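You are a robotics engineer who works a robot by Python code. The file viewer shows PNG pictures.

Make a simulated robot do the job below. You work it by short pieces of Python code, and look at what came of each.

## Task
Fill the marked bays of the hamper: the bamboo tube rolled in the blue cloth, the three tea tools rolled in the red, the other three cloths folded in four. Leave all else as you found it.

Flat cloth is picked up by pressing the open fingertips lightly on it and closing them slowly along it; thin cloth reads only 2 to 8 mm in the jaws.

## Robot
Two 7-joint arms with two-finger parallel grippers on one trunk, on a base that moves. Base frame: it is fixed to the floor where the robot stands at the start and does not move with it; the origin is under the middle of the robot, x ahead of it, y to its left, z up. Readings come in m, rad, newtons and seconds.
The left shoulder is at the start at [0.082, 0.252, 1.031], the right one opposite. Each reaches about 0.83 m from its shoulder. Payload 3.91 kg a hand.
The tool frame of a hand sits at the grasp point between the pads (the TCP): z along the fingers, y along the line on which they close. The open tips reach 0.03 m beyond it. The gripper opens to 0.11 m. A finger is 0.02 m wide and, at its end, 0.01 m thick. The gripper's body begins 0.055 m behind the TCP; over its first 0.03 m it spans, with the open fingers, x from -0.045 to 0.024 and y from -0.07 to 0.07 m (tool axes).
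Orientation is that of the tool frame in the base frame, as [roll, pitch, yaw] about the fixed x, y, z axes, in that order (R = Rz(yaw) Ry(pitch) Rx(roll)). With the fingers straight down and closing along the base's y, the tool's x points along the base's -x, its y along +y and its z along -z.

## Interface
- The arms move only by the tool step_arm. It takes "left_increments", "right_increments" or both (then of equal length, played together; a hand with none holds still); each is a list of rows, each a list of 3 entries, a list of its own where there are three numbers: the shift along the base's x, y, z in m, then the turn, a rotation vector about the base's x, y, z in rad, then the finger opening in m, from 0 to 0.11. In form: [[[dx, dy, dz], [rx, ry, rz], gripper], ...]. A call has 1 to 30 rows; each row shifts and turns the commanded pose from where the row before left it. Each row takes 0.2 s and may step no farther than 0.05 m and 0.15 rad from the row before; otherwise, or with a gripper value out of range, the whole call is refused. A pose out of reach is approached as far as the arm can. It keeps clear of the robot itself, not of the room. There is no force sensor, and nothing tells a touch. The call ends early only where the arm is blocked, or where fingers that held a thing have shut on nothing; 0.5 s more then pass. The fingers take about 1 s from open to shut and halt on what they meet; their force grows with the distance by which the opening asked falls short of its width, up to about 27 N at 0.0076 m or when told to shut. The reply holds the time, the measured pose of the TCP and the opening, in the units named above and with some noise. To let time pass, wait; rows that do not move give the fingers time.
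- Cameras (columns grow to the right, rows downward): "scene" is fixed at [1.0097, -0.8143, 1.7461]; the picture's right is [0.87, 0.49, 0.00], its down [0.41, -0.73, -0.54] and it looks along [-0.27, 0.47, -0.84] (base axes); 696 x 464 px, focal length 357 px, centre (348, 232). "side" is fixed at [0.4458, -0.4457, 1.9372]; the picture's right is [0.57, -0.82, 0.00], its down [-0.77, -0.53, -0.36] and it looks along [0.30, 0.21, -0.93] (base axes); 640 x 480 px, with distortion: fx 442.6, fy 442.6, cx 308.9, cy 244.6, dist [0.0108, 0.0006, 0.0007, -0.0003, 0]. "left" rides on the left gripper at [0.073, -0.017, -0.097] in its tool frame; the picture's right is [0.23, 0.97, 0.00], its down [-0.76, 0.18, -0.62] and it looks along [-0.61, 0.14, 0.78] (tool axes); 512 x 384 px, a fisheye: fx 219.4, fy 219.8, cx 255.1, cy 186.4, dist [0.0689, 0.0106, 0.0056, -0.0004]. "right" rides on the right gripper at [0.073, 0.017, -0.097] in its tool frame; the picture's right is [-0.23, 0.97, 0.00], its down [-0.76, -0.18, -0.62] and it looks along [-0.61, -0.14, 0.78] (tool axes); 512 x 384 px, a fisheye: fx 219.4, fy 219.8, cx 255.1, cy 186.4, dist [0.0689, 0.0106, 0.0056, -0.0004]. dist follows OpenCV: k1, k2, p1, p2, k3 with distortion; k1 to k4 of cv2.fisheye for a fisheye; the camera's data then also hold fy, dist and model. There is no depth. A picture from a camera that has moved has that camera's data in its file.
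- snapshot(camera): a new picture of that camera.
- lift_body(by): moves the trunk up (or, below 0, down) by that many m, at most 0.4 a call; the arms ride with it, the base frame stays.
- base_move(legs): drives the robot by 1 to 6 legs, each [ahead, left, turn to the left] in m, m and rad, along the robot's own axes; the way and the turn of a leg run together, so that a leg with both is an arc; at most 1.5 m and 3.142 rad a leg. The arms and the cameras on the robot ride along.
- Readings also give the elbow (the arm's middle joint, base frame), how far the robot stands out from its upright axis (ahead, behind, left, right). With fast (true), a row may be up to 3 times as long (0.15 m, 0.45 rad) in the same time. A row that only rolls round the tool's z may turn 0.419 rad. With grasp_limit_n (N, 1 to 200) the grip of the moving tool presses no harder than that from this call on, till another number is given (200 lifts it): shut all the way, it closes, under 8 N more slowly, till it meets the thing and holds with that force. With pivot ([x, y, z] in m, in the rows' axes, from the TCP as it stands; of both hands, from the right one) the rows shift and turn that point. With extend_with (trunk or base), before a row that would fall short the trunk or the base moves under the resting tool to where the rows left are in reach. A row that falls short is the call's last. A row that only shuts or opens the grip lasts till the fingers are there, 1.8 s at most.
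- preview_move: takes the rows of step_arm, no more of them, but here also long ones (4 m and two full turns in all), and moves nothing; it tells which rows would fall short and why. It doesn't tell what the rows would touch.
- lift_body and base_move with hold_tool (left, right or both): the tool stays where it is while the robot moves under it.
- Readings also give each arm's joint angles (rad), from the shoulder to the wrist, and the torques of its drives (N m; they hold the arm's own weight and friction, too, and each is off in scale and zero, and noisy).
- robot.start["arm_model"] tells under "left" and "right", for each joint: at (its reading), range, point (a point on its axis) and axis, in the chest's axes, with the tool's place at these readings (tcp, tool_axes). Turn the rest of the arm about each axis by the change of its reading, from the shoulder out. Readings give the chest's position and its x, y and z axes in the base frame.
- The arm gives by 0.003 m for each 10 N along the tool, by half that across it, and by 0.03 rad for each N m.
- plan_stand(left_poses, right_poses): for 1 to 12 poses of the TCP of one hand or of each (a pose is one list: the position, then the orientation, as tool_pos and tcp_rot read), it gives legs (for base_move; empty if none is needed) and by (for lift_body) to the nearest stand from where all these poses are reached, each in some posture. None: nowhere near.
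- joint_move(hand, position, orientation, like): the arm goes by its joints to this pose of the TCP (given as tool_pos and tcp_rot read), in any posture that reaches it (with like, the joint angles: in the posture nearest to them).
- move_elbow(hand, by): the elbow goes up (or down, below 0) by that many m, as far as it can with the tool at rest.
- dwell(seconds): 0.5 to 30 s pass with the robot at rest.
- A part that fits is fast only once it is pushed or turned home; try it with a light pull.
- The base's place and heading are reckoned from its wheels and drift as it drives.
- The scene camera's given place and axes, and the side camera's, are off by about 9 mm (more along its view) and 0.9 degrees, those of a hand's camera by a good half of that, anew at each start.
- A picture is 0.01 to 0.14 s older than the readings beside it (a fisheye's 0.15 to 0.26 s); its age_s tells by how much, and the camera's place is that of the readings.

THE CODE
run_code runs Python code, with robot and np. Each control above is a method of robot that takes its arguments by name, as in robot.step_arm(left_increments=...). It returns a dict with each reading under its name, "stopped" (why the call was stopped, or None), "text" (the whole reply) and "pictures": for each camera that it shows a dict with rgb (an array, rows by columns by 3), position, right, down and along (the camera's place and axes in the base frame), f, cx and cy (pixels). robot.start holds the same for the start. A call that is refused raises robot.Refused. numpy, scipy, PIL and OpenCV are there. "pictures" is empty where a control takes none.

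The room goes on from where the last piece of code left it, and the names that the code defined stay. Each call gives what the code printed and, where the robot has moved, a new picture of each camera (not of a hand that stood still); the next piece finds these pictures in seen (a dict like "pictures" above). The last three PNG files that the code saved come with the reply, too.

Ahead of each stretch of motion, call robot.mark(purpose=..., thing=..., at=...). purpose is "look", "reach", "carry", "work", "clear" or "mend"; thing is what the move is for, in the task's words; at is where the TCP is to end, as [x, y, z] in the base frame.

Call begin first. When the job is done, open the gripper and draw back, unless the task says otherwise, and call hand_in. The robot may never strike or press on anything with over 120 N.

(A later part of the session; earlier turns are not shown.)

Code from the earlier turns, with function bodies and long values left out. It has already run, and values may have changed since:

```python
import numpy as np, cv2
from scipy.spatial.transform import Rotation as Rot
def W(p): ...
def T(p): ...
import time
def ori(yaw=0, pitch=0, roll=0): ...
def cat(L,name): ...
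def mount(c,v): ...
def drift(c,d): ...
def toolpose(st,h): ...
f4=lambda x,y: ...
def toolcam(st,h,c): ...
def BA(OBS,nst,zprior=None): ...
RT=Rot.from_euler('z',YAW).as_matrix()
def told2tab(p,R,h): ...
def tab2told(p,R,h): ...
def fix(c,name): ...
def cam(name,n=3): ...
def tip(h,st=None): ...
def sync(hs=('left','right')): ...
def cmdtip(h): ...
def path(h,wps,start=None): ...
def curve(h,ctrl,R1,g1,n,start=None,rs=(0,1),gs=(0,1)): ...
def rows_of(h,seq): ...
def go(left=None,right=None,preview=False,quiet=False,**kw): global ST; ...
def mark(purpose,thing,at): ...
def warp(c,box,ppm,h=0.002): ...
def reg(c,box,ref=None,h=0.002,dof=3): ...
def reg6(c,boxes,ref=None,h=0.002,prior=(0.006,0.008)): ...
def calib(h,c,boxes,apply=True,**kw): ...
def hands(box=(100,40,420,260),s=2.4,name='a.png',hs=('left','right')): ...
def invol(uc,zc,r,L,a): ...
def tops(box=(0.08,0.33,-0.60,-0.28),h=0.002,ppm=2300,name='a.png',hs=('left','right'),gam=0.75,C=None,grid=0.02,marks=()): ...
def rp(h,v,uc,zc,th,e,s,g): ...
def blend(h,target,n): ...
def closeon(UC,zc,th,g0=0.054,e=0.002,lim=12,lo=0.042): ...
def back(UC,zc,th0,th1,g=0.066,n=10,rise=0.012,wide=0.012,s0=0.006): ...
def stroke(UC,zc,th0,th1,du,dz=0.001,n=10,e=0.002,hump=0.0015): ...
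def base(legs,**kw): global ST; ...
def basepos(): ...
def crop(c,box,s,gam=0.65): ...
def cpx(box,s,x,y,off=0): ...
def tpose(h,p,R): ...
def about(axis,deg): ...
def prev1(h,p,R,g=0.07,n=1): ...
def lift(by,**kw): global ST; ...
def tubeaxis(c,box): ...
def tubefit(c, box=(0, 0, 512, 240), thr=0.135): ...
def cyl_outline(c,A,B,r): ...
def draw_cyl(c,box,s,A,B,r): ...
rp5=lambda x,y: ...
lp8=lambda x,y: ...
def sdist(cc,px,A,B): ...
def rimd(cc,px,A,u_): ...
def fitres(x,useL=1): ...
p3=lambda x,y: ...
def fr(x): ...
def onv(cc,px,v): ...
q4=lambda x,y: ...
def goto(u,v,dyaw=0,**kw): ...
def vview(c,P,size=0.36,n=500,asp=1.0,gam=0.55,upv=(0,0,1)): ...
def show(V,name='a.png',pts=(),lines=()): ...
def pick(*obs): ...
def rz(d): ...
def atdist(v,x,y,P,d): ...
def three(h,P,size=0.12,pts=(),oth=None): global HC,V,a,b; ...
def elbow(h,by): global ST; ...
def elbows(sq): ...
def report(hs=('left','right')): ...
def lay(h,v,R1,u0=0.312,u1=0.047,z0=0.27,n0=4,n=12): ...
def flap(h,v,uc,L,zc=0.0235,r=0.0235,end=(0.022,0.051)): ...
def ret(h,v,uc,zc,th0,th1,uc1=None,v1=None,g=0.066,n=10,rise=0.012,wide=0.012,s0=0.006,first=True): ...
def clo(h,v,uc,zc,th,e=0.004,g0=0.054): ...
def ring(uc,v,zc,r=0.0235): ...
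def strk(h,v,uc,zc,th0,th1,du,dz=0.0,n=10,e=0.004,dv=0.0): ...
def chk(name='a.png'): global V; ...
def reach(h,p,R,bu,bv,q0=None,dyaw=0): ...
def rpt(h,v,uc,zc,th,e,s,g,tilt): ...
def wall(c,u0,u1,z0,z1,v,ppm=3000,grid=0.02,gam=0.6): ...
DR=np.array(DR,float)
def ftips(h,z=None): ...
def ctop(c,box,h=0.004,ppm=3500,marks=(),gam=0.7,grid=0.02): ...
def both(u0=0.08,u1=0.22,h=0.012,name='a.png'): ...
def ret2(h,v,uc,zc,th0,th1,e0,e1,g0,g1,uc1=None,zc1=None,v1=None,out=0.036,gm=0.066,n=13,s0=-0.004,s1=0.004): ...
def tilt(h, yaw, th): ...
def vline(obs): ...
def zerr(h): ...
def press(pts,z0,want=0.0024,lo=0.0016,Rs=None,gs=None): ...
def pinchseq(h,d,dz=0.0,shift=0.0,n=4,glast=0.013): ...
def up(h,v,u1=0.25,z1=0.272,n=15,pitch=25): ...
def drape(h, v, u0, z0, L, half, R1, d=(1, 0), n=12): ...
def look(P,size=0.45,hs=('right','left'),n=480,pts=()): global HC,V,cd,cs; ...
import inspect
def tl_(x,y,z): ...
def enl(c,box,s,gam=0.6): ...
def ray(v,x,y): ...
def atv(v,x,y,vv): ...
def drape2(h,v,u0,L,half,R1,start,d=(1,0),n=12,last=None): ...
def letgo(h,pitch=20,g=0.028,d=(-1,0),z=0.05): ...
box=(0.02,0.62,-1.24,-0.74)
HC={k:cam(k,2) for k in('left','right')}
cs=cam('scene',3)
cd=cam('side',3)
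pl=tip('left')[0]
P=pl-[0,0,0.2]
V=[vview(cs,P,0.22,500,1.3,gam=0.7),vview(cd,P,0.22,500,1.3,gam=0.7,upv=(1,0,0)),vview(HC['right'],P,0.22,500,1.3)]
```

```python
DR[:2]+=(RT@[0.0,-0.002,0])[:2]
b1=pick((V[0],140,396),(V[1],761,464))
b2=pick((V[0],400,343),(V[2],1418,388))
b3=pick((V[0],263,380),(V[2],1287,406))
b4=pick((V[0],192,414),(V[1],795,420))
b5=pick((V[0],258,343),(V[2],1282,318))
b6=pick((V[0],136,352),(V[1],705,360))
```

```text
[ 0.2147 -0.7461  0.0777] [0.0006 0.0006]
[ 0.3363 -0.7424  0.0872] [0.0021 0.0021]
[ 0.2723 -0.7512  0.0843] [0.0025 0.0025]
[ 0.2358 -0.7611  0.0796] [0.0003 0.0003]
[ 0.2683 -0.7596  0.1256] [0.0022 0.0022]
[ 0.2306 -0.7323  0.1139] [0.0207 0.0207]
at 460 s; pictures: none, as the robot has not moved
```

```python
UB=0.425; V0=-0.622
sl=curve('left',[[0.38,-0.66,0.325],[UB,V0,0.33],[UB,V0,0.262]],ori(0,22,-12),0.0,16)
elbows({'left':sl}); r=go(left=sl,preview=True)
if 'every row' in r['text']:
    mark('carry','orange cloth',[UB,V0,0.262]); go(left=sl); time.sleep(1.5)
    HC={k:cam(k,2) for k in('left','right')}; cs=cam('scene',3); cd=cam('side',3)
    pl=tip('left')[0]; P=pl-[0,0,0.17]
    V=[vview(cs,P,0.26,500,1.3,gam=0.7),vview(cd,P,0.26,500,1.3,gam=0.7,upv=(1,0,0)),vview(HC['left'],P,0.26,500,1.3)]
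    show(V,'a.png',pts=[pl,pl-[0,0,0.24]])
```

```text
left lowest elbow (model) [ 0.1  -0.49  0.28] end elbow [ 0.1  -0.49  0.28] end q [ 2.27  0.86 -0.97  1.3   1.47 -1.8   0.47] ik err 0.000
left rows 16 max step 0.020 0.000
every row is in reach
clock 463.7 wall 9
left tip [ 0.4245 -0.6223  0.2615] err [-0.5 -0.3 -0.5] rot [-0.2  0.2  0. ] open 0.0024 q [ 2.38  0.9  -1.18  1.3   1.58 -1.72  0.47] tau [17.56, -1.35, 8.23, 0.73, -0.01, 0.44] elbow [ 0.09 -0.48  0.29]
at 465 s; pictures: scene, left, side, a.png
```

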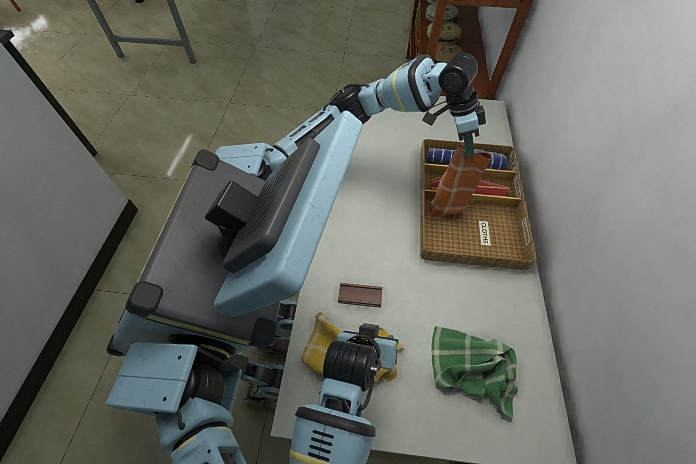

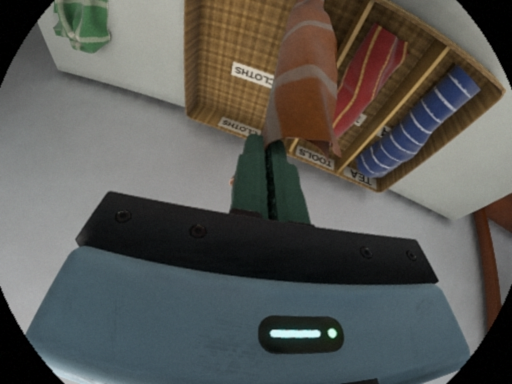

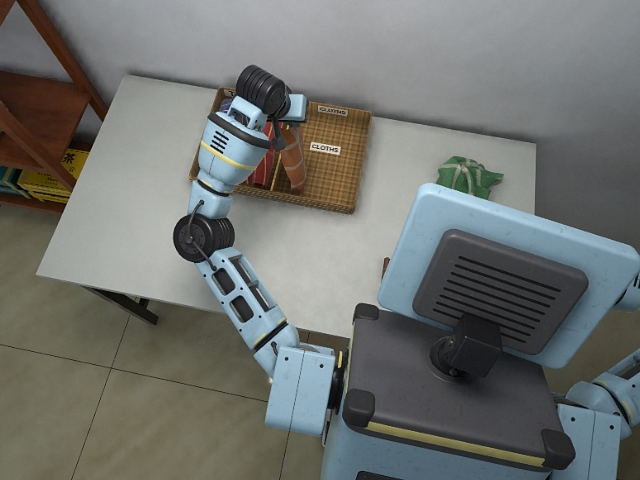

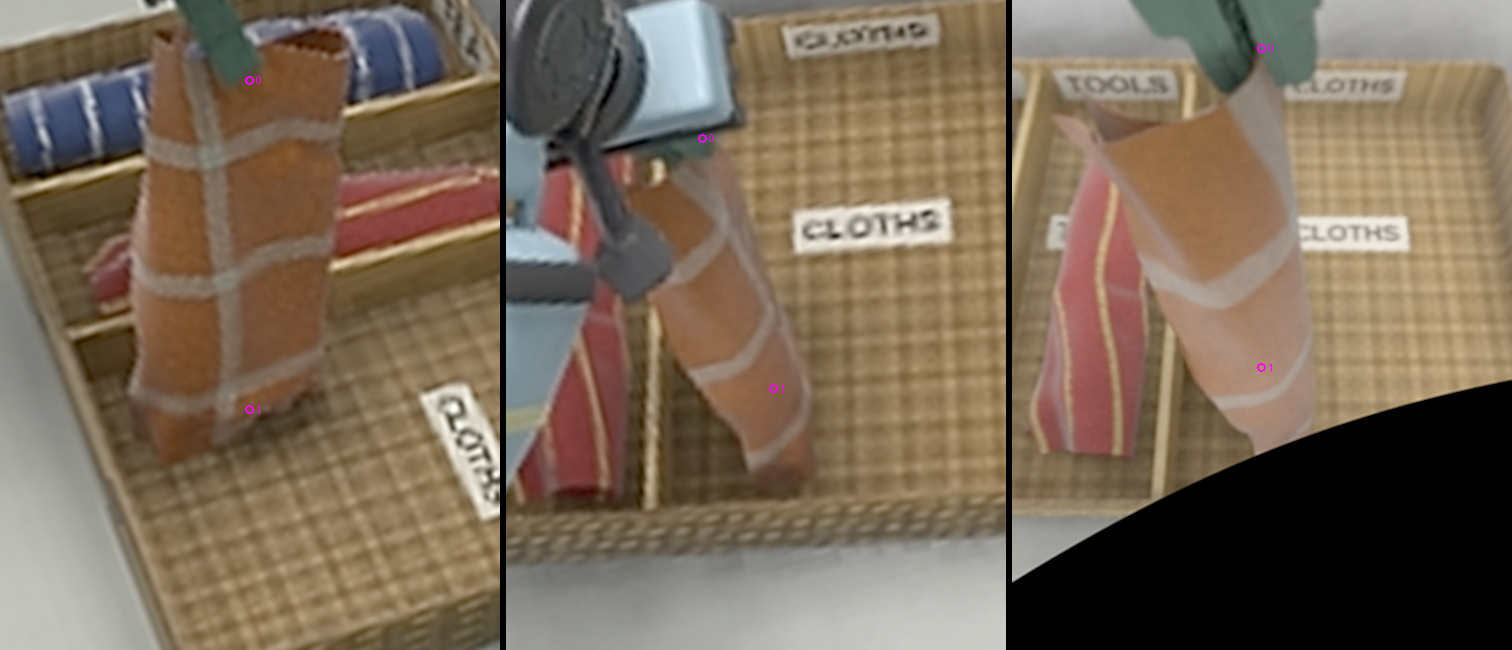

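```python
cs=cam('scene',5); cd=cam('side',5); P=[0.41,-0.62,0.04]
V=[vview(cs,P,0.16,700,1.0,gam=0.8),vview(cd,P,0.16,700,1.0,gam=0.8,upv=(1,0,0))]
show(V,'a.png',lines=[[[0.342,-0.567,0.005],[0.342,-0.785,0.005]],[[0.342,-0.567,0.005],[0.6,-0.567,0.005]]])
```

```text
at 465 s; pictures: a.png
```

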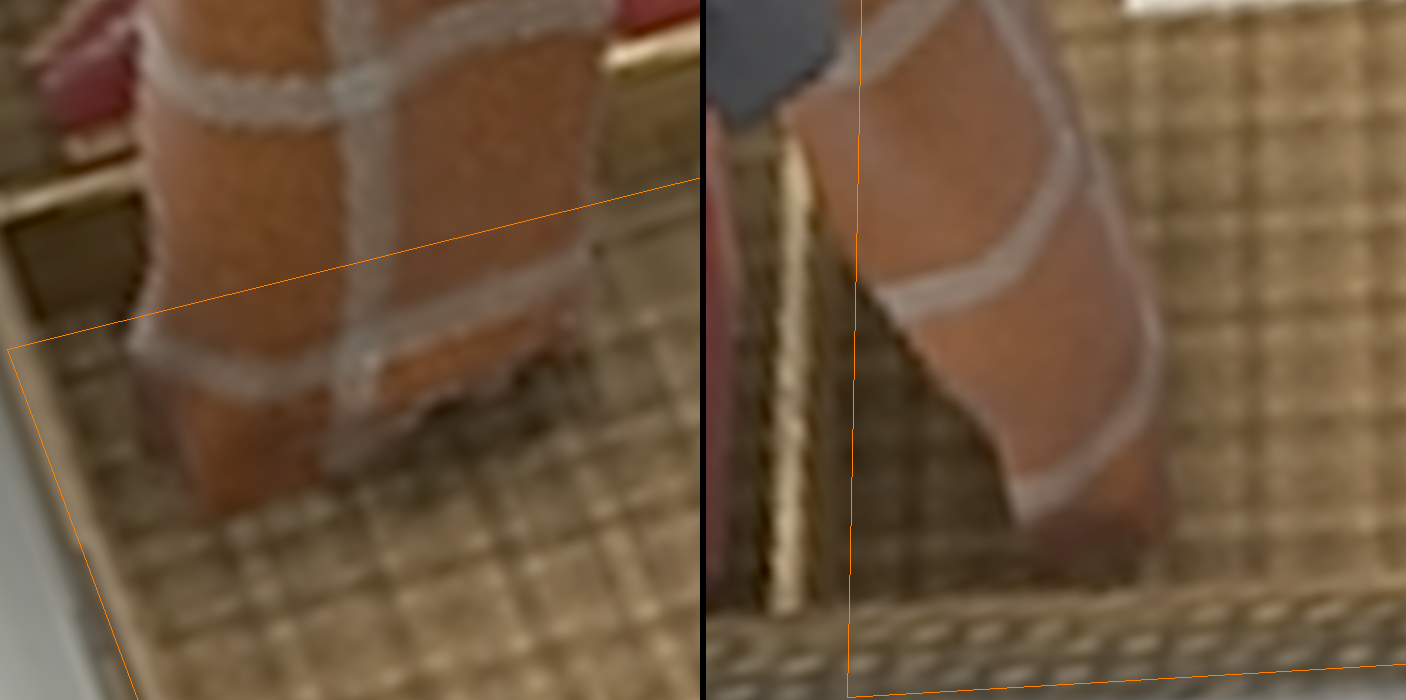

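```python
sl=drape2('left',V0,UB+0.003,0.243,0.128,ori(0,20,-12),(*cmdtip('left'),0),d=(0,-1),n=16)[:14]
print(np.array([a_[0] for a_ in sl]).round(3)[[0,3,6,9,11,13]])
mark('work','orange cloth',sl[-1][0]); go(left=sl)
HC={k:cam(k,2) for k in('left','right')}; cs=cam('scene',3); cd=cam('side',3)
box=(0.33,0.55,-0.80,-0.56)
cat([ctop(c_,box,0.008,2080) for c_ in(HC['left'],cs,cd)],'a.png')
```

```text
[[ 0.428 -0.627  0.247]
 [ 0.428 -0.66   0.216]
 [ 0.428 -0.696  0.187]
 [ 0.428 -0.726  0.153]
 [ 0.428 -0.743  0.127]
 [ 0.428 -0.733  0.1  ]]
clock 467.8 wall 9
left tip [ 0.4271 -0.7336  0.099 ] err [-0.9 -1.  -0.6] rot [-0.3  0.2  0.1] open 0.0024 q [ 2.06  0.86 -1.24  1.62  1.44 -1.43  0.77] tau [18.34, 2.27, 9.58, 1.07, -0.13, 0.32] elbow [ 0.1  -0.49  0.23]
at 468 s; pictures: scene, left, side, a.png
```

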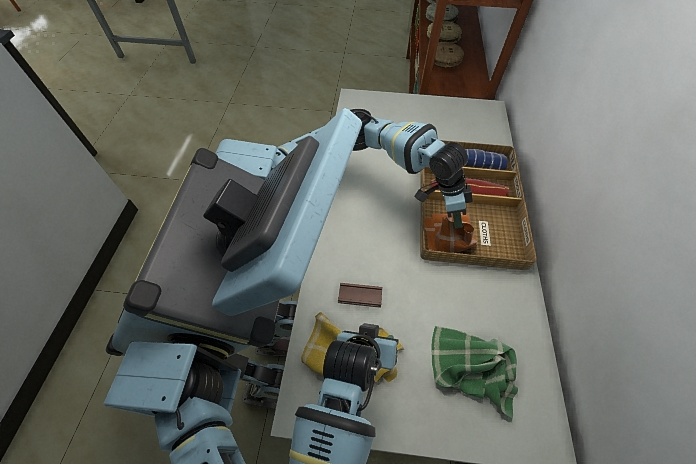

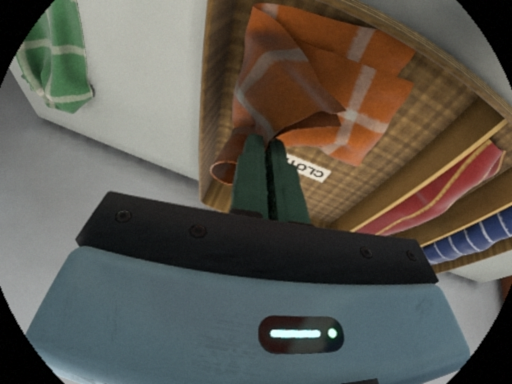

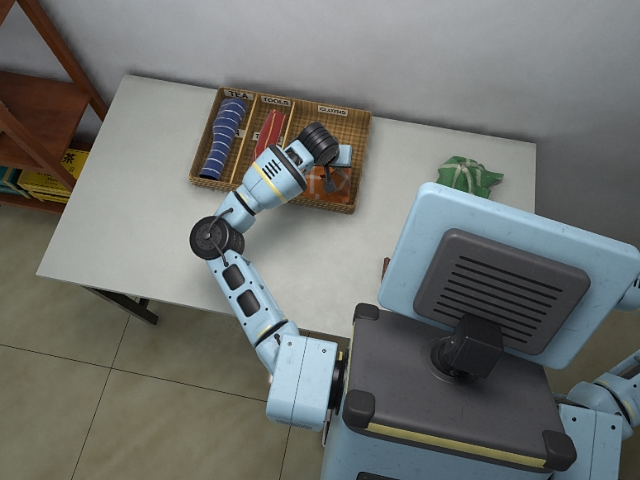

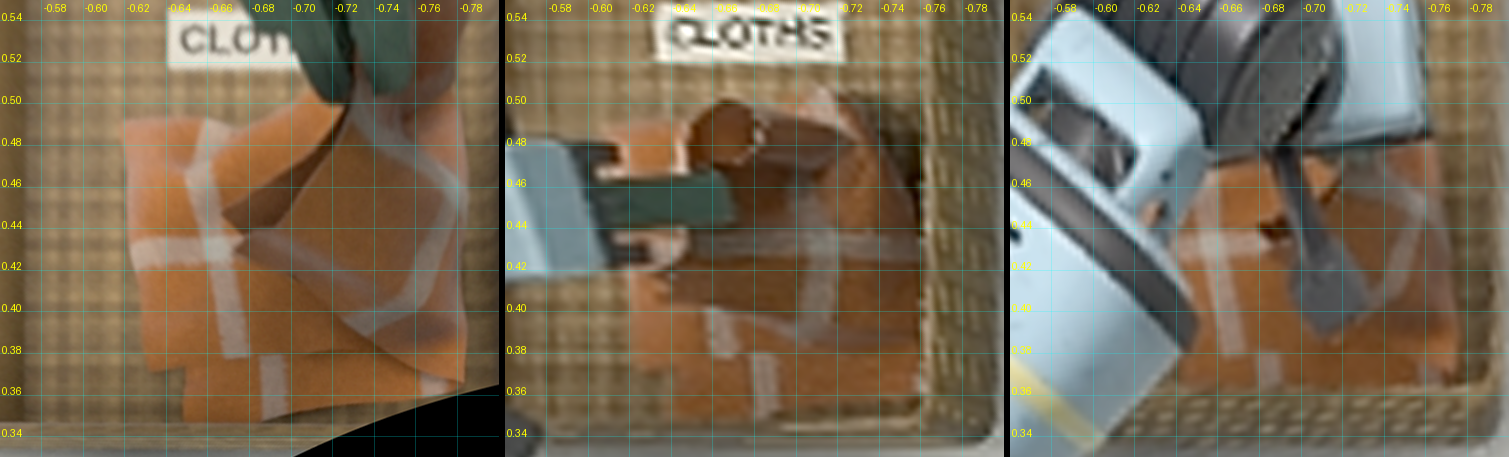

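```python
sl=curve('left',[[0.418,-0.705,0.085],[0.405,-0.678,0.068]],ori(8,16,-15),0.0,5)
go(left=sl)
HC={k:cam(k,2) for k in('left',)}; cs=cam('scene',3); cd=cam('side',3)
P=[0.41,-0.68,0.03]
V=[vview(cs,P,0.2,500,1.1,gam=0.7),vview(cd,P,0.2,500,1.1,gam=0.7,upv=(1,0,0)),vview(HC['left'],P,0.2,500,1.1)]
show(V,'a.png')
```

```text
clock 469.7 wall 4
left tip [ 0.4048 -0.6788  0.0678] err [-0.2 -0.8 -0.2] rot [ 0.1  0.2 -0.1] open 0.0024 q [ 2.    1.   -1.21  1.61  1.54 -1.42  0.77] tau [16.82, 3.11, 9.16, 0.58, -0.03, 0.4] elbow [ 0.07 -0.46  0.21]
at 470 s; pictures: scene, left, side, a.png
```

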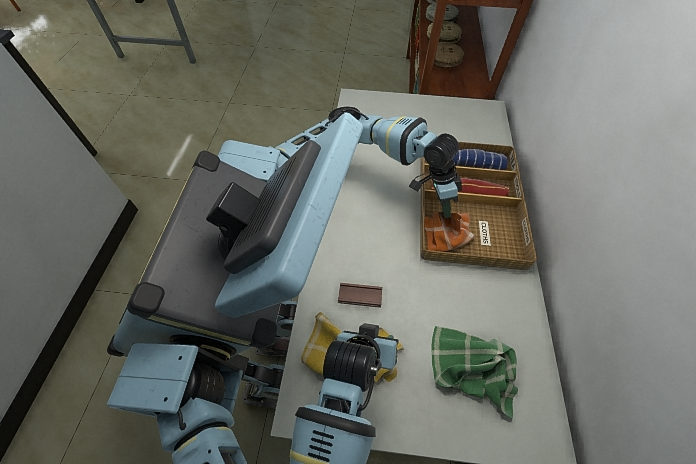

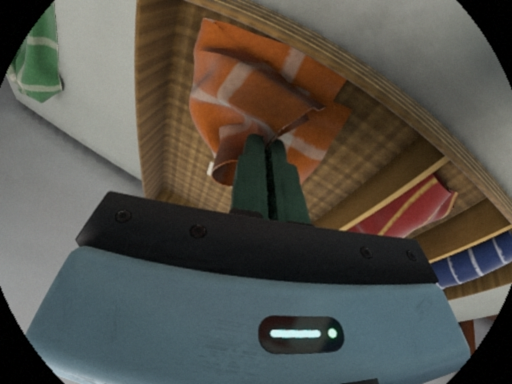

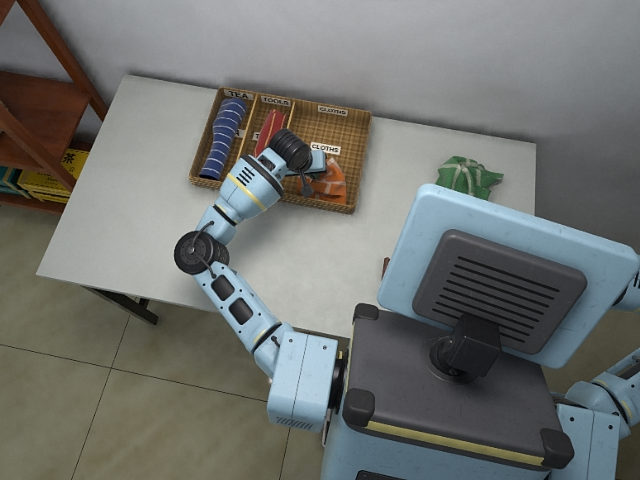

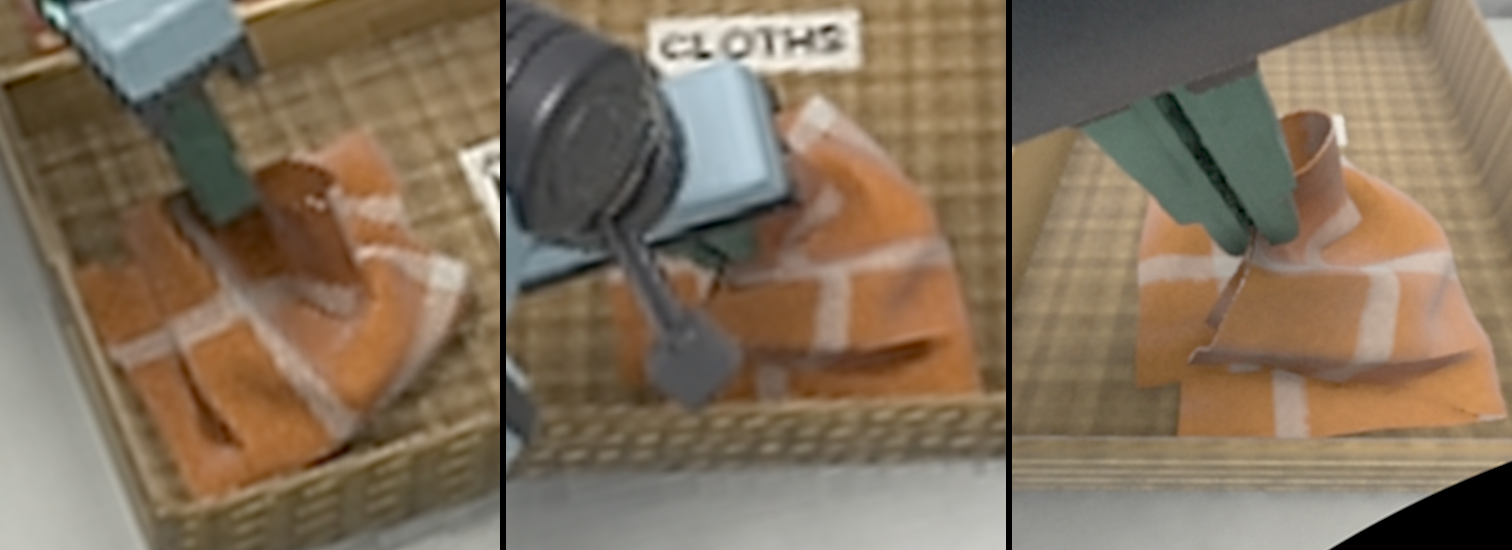

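```python
HC={k:cam(k,4) for k in('left',)}; cs=cam('scene',6)
P=[0.395,-0.68,0.025]
V=[vview(cs,P,0.15,700,1.0,gam=0.7),vview(HC['left'],P,0.16,800,0.875)]
show(V,'a.png'); print(T(np.array(HC['left']['position'])))
```

```text
[ 0.30417015 -0.68018027  0.18057913]
at 470 s; pictures: a.png
```

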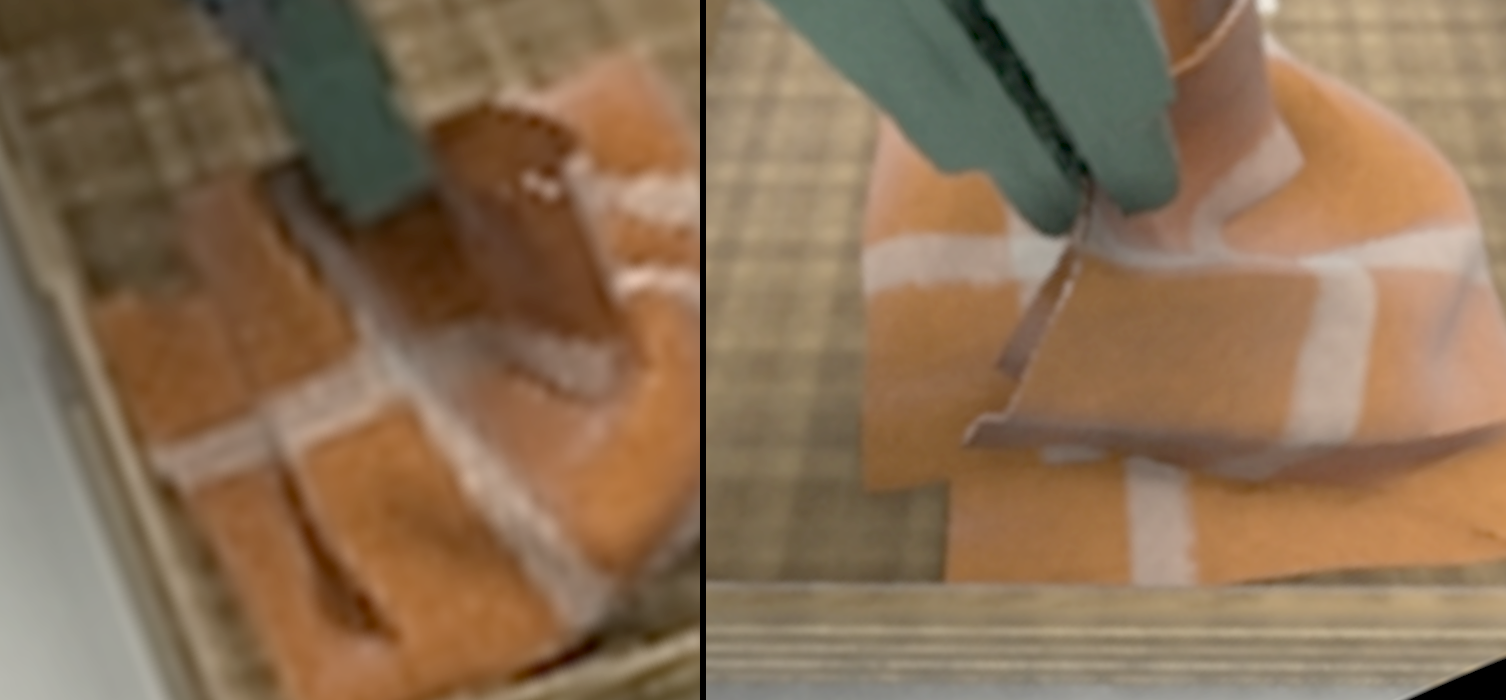

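```python
sl=curve('left',[[0.392,-0.66,0.072],[0.388,-0.648,0.064]],ori(8,12,-15),0.0,3)
sl+=curve('left',[[0.392,-0.644,0.05],[0.412,-0.642,0.036]],ori(4,15,-13),0.0,4,start=sl[-1])
go(left=sl)
HC={k:cam(k,3) for k in('left',)}; cs=cam('scene',4); cd=cam('side',3)
P=[0.41,-0.68,0.02]
V=[vview(cs,P,0.2,500,1.1,gam=0.7),vview(cd,P,0.2,500,1.1,gam=0.7,upv=(1,0,0)),vview(HC['left'],P,0.2,500,1.1)]
show(V,'a.png')
```

```text
clock 471.6 wall 5
left tip [ 0.4119 -0.6434  0.0355] err [-0.1 -1.4 -0.5] rot [ 0.1  0.1 -0.2] open 0.0024 q [ 1.94  1.01 -1.21  1.53  1.52 -1.4   0.59] tau [16.89, 3.69, 9.83, 1.43, -0.09, 0.39] elbow [ 0.07 -0.46  0.2 ]
at 472 s; pictures: scene, left, side, a.png
```

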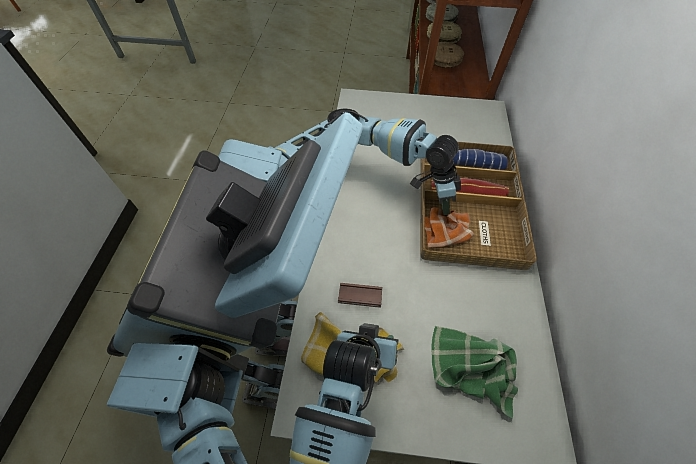

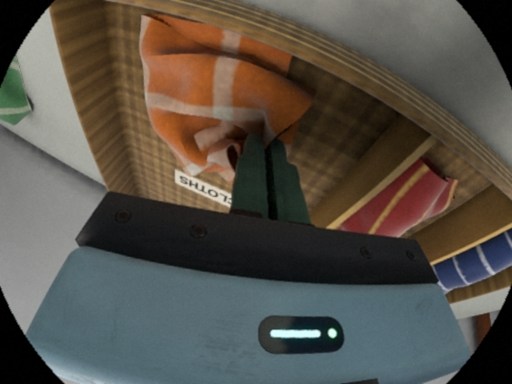

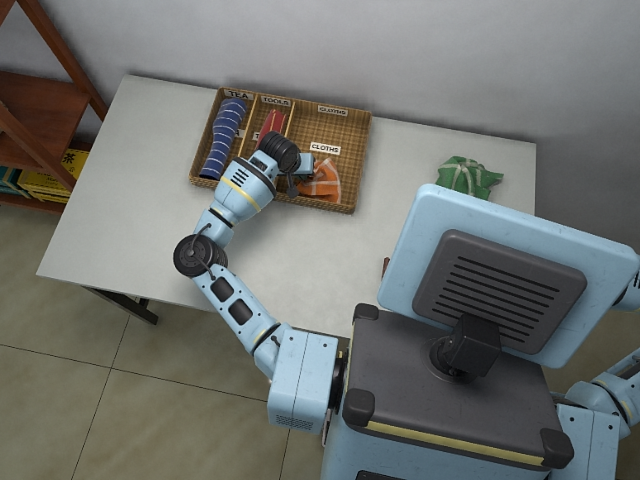

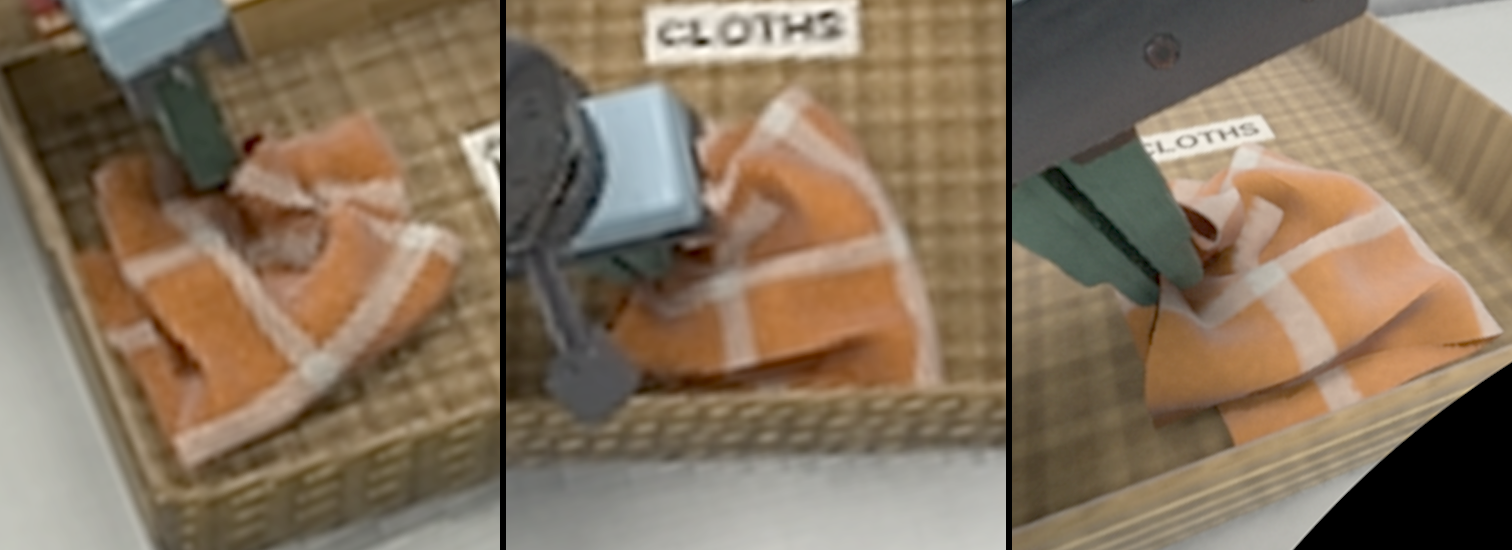

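```python
HC={k:cam(k,4) for k in('left',)}; cs=cam('scene',8); cd=cam('side',8)
P=[0.45,-0.67,0.025]
V=[vview(cs,P,0.14,500,1.1,gam=0.8),vview(cd,P,0.14,500,1.1,gam=0.8,upv=(1,0,0)),vview(HC['left'],P,0.13,500,1.1,gam=0.7)]
show(V,'a.png')
box=(0.33,0.55,-0.80,-0.56)
cat([ctop(c_,box,0.015,2080) for c_ in(HC['left'],cs,cd)],'b.png')
```

```text
at 472 s; pictures: a.png, b.png
```

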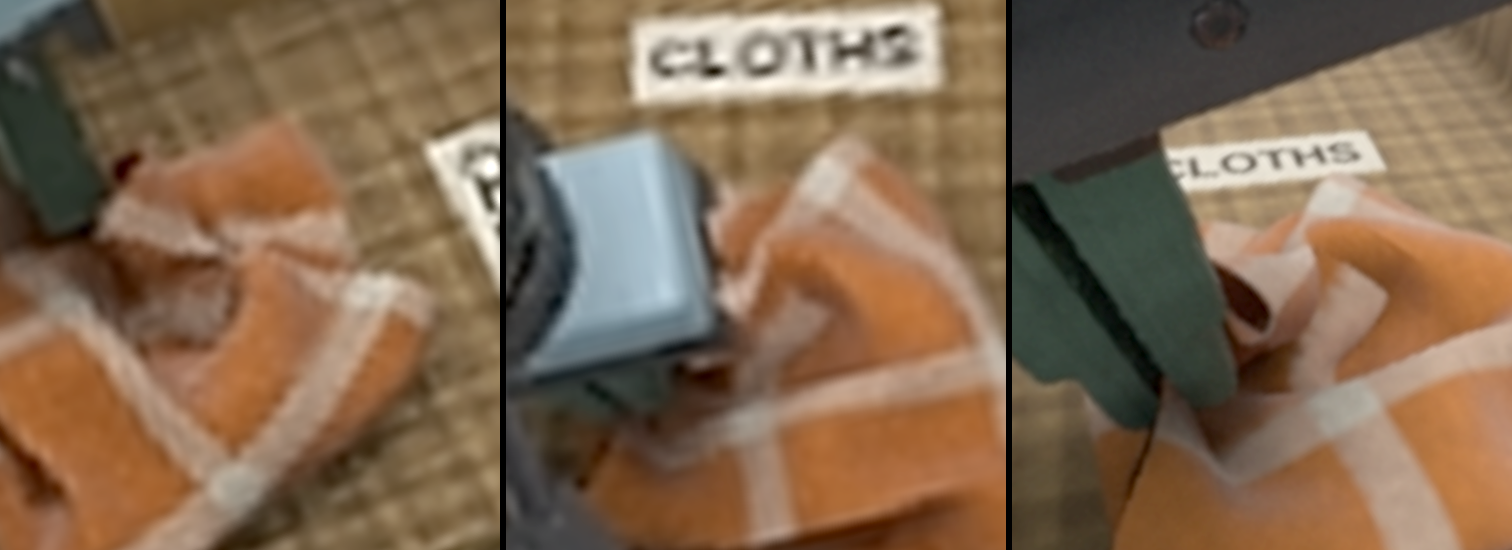

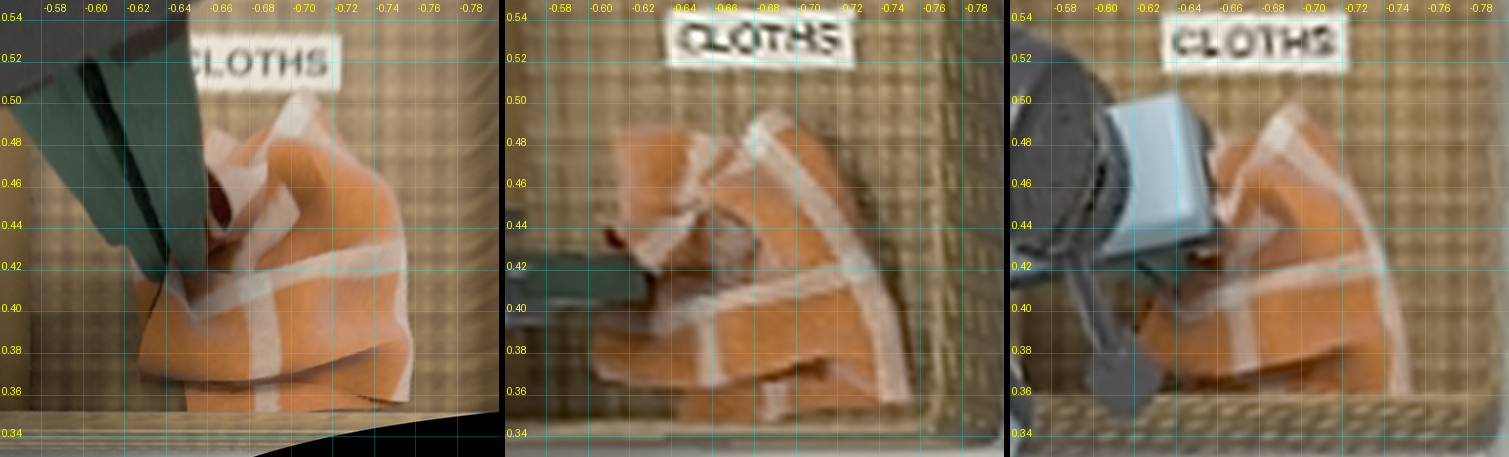

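```python
sl=curve('left',[[0.425,-0.66,0.09],[0.435,-0.71,0.135],[0.437,-0.748,0.135]],ori(0,18,-2),0.0,10)
mark('mend','orange cloth',sl[-1][0]); go(left=sl)
HC={k:cam(k,3) for k in('left',)}; cs=cam('scene',4); cd=cam('side',3)
P=[0.43,-0.71,0.05]
V=[vview(cs,P,0.2,500,1.1,gam=0.7),vview(cd,P,0.2,500,1.1,gam=0.7,upv=(1,0,0)),vview(HC['left'],P,0.2,500,1.1)]
show(V,'a.png')
```

```text
clock 474.2 wall 6
left tip [ 0.4373 -0.7496  0.1355] err [ 0.3 -1.6  0.5] rot [-0.3  0.2 -0.1] open 0.0024 q [ 2.2   0.71 -1.28  1.51  1.39 -1.64  0.77] tau [19.3, 0.82, 8.91, 0.37, -0.22, 0.17] elbow [ 0.14 -0.53  0.25]
at 474 s; pictures: scene, left, side, a.png
```

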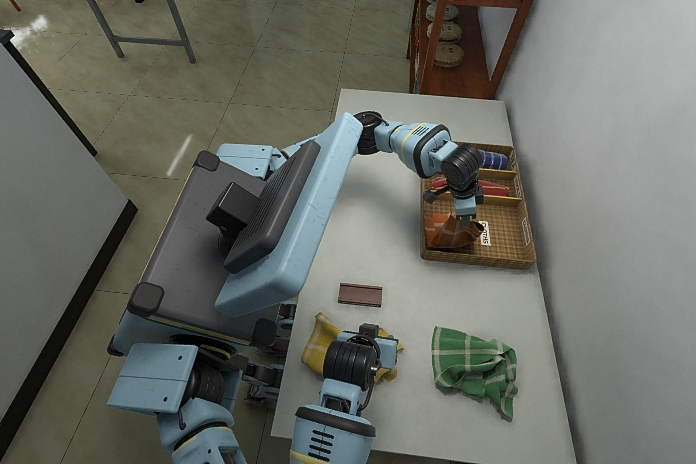

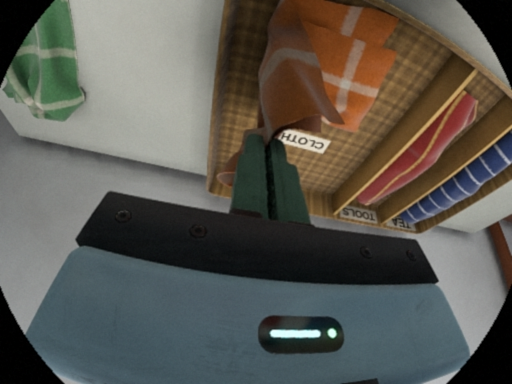

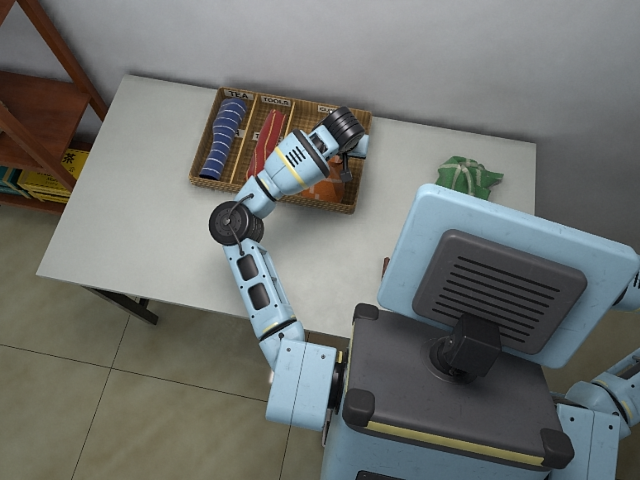

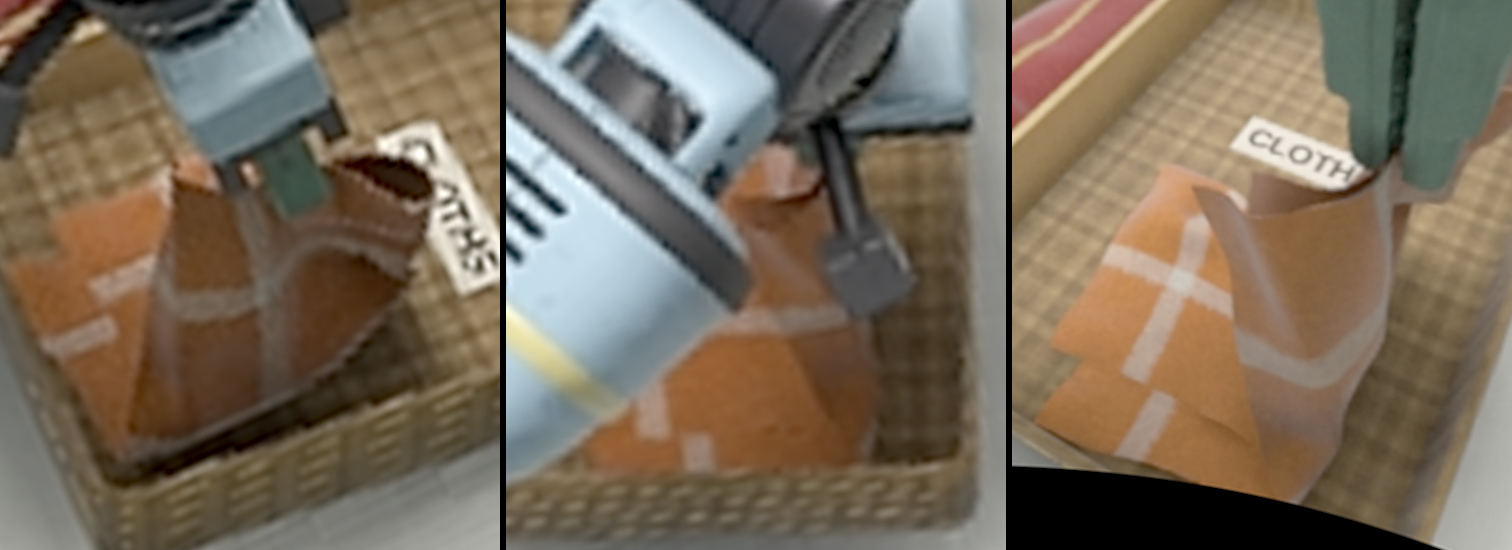

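```python
def body(p,R,h='left'):
    pts=[[x,y,z] for x in(-0.045,0.024) for y in(-0.07,0.07) for z in(-0.085,-0.115)]
    sg=-1 if h=='left' else 1
    pts+=[[x,sg*0.017+y,z] for x in(0.055,0.1) for y in(-0.02,0.02) for z in(-0.115,-0.15)]
    return np.array(p)+np.array(pts)@R.T
for R_ in[ori(0,18,-45),ori(20,18,-45),ori(25,10,-45),ori(25,10,-50)]:
    B_=body([0.437,-0.657,0.068],R_); i=np.argsort(B_[:,2])[:3]; print(B_[i].round(3).tolist())
def arc(u0,u1,vf,zf,r0,r1,e0,e1,R1,n,d=1,h='left'):
    p0,R0=cmdtip(h); rv=Rot.from_matrix(R1@R0.T).as_rotvec(); out=[]
    for i in range(1,n+1):
        s=i/n; e=np.radians(e0+(e1-e0)*s); r=r0+(r1-r0)*s
        out.append((np.array([u0+(u1-u0)*s,vf+d*r*np.cos(e),zf+r*np.sin(e)]),Rot.from_rotvec(rv*s).as_matrix()@R0,0.0))
    return out
sl=arc(0.437,0.437,-0.757,0.02,0.113,0.108,86,28,ori(20,14,-45),12)
print(sl[-1][0]); elbows({'left':sl}); r=go(left=sl,preview=True)
```

```text
[[0.388, -0.556, 0.07], [0.454, -0.541, 0.085], [0.379, -0.535, 0.091]]
[[0.428, -0.538, 0.072], [0.367, -0.569, 0.074], [0.419, -0.518, 0.092]]
[[0.433, -0.538, 0.07], [0.372, -0.566, 0.083], [0.428, -0.517, 0.091]]
[[0.433, -0.538, 0.06], [0.372, -0.565, 0.075], [0.428, -0.516, 0.079]]
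[ 0.437      -0.66164166  0.07070293]
left lowest elbow (model) [ 0.07 -0.47  0.17] end elbow [ 0.07 -0.47  0.17] end q [ 1.81  0.96 -1.    1.21  1.99 -1.35  0.6 ] ik err 0.000
left rows 12 max step 0.011 0.076
every row is in reach
at 474 s; pictures: scene, side
```

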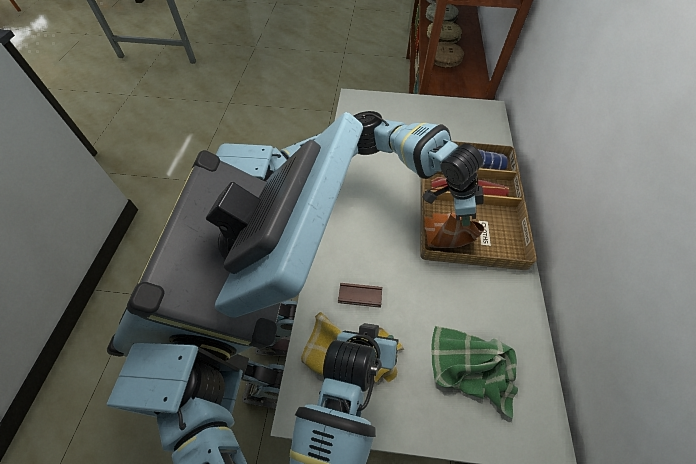

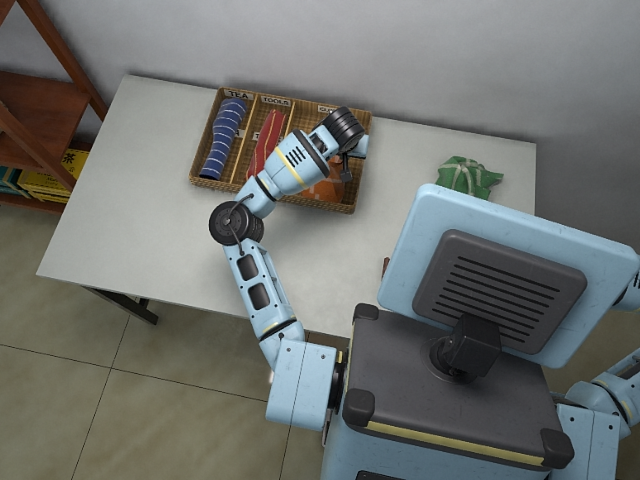

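```python
sl=arc(0.437,0.437,-0.757,0.02,0.108,0.102,86,30,ori(20,14,-45),12)
mark('work','orange cloth',sl[-1][0]); go(left=sl)
HC={k:cam(k,3) for k in('left',)}; cs=cam('scene',4); cd=cam('side',3)
P=[0.43,-0.70,0.03]
V=[vview(cs,P,0.2,500,1.1,gam=0.7),vview(cd,P,0.2,500,1.1,gam=0.7,upv=(1,0,0)),vview(HC['left'],P,0.2,500,1.1)]
show(V,'a.png')
```

```text
clock 477.3 wall 11
left tip [ 0.4374 -0.6699  0.0712] err [ 0.4 -1.2  0.2] rot [ 0.1 -0.  -0.1] open 0.0024 q [ 1.81  0.96 -1.    1.23  1.98 -1.34  0.62] tau [17.03, 6.0, 8.42, 2.67, 0.42, 0.37] elbow [ 0.07 -0.47  0.17]
at 477 s; pictures: scene, left, side, a.png
```

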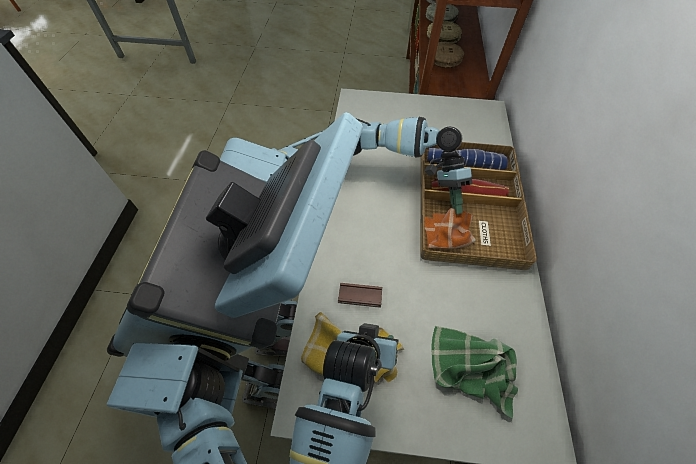

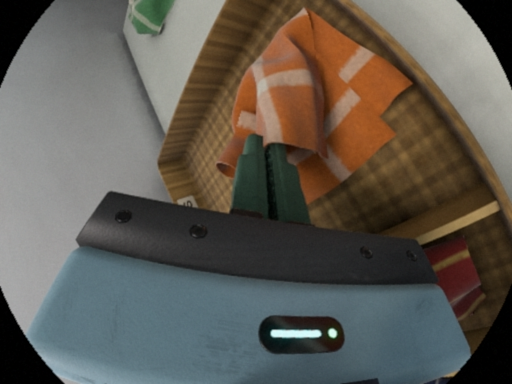

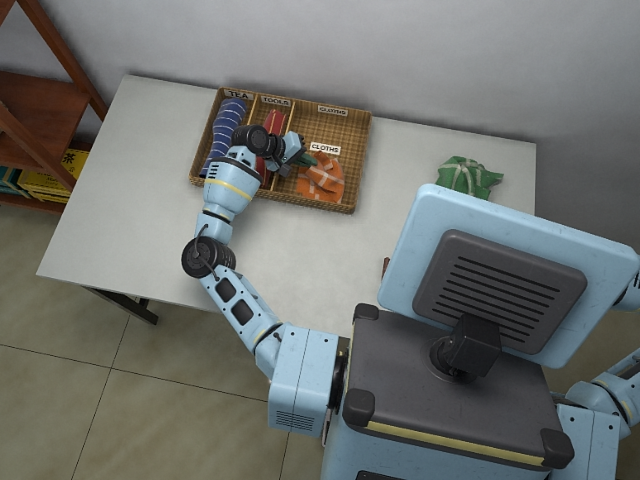

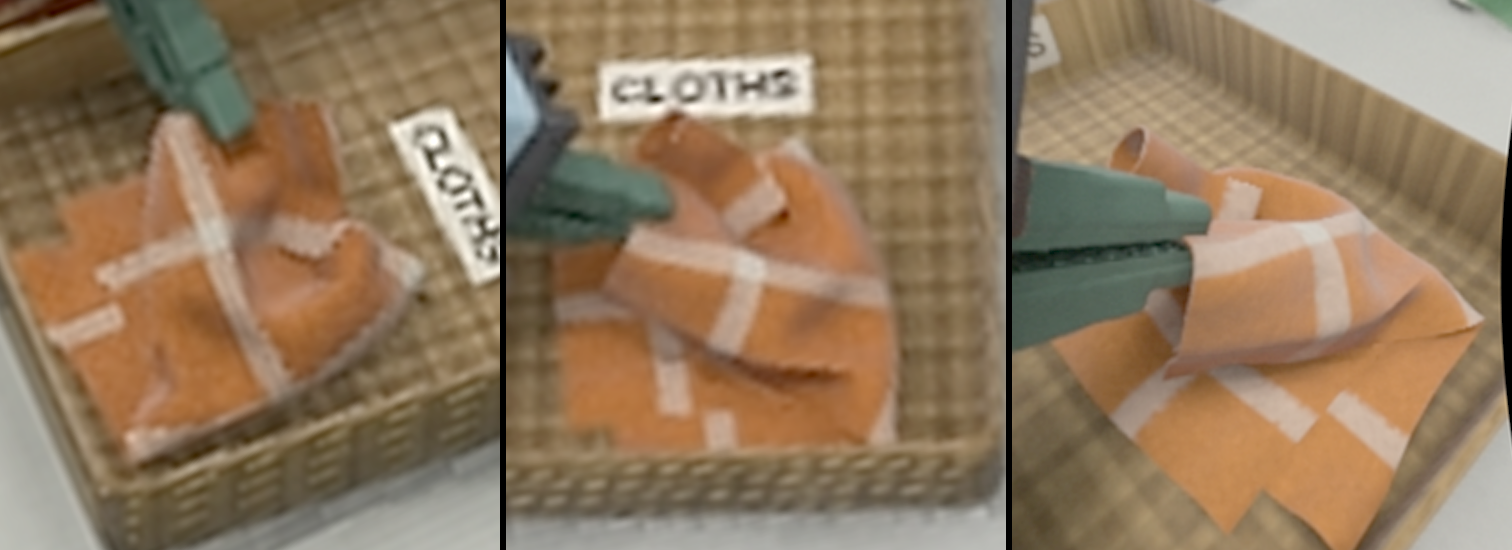

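```python
HC={k:cam(k,5) for k in('left',)}; cs=cam('scene',8); cd=cam('side',8)
P=[0.43,-0.695,0.04]
V=[vview(cs,P,0.16,500,1.1,gam=0.8),vview(cd,P,0.16,500,1.1,gam=0.8,upv=(1,0,0)),vview(HC['left'],P,0.16,500,1.1,gam=0.7)]
show(V,'a.png'); print(T(np.array(cd['position'])),T(np.array(HC['left']['position'])))
```

```text
[-0.19501823 -0.7725557   1.13394451] [ 0.34769354 -0.62090823  0.18241324]
at 477 s; pictures: a.png
```

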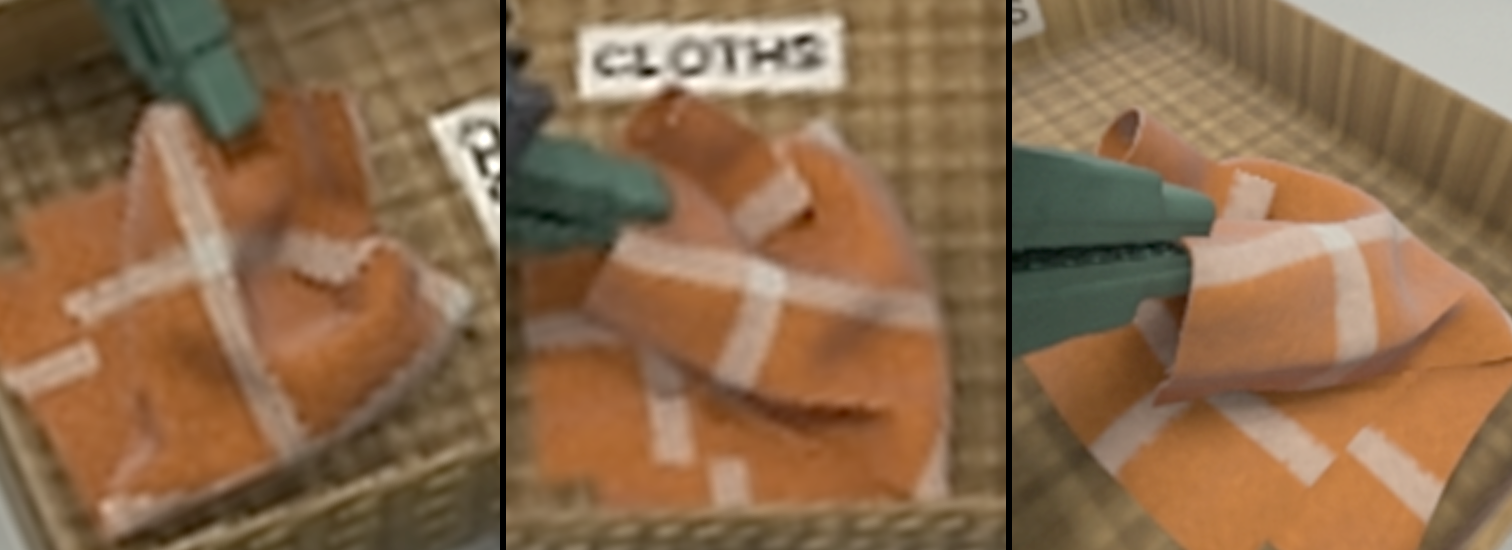

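```python
for nm,obs_ in [('cross',((V[0],205,252),(V[1],765,282),(V[2],1335,242))),
 ('line top',((V[0],168,108),(V[1],620,248),(V[2],1192,262))),
 ('wing shoulder',((V[1],585,310),(V[2],1172,372))),
 ('line end on wing',((V[0],130,282),(V[1],737,385),(V[2],1358,355))),
 ('tube end',((V[0],345,95),(V[1],675,90),(V[2],1138,112))),
 ('kink',((V[0],350,275),(V[1],803,195),(V[2],1262,180))),
 ('fold far',((V[0],455,295),(V[1],825,130))),
 ('fold mid',((V[0],288,445),(V[1],935,310),(V[2],1392,225))),
 ]:
    print(nm,end=' '); pick(*obs_)
o,d=ray(V[2],1156,403)
for z in(0.012,0.02,0.03,0.04): print((o+d*(z-o[2])/d[2]).round(3))
```

```text
cross [ 0.4106 -0.7015  0.0685] [0.0018 0.0015 0.0021]
line top [ 0.4147 -0.6589  0.0889] [0.002  0.0026 0.002 ]
wing shoulder [ 0.4013 -0.6447  0.075 ] [0.0015 0.0015]
line end on wing [ 0.3881 -0.6905  0.0485] [0.0032 0.0023 0.0014]
tube end [ 0.4668 -0.6773  0.0919] [0.0025 0.004  0.005 ]
kink [ 0.4539 -0.714   0.0514] [0.0025 0.0033 0.0022]
fold far [ 0.4928 -0.7169  0.0251] [0.0002 0.0002]
fold mid [ 0.4209 -0.7525  0.0281] [0.0013 0.0007 0.0008]
[ 0.43  -0.649  0.012]
[ 0.426 -0.647  0.02 ]
[ 0.421 -0.646  0.03 ]
[ 0.416 -0.644  0.04 ]
at 477 s; pictures: none, as the robot has not moved
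```

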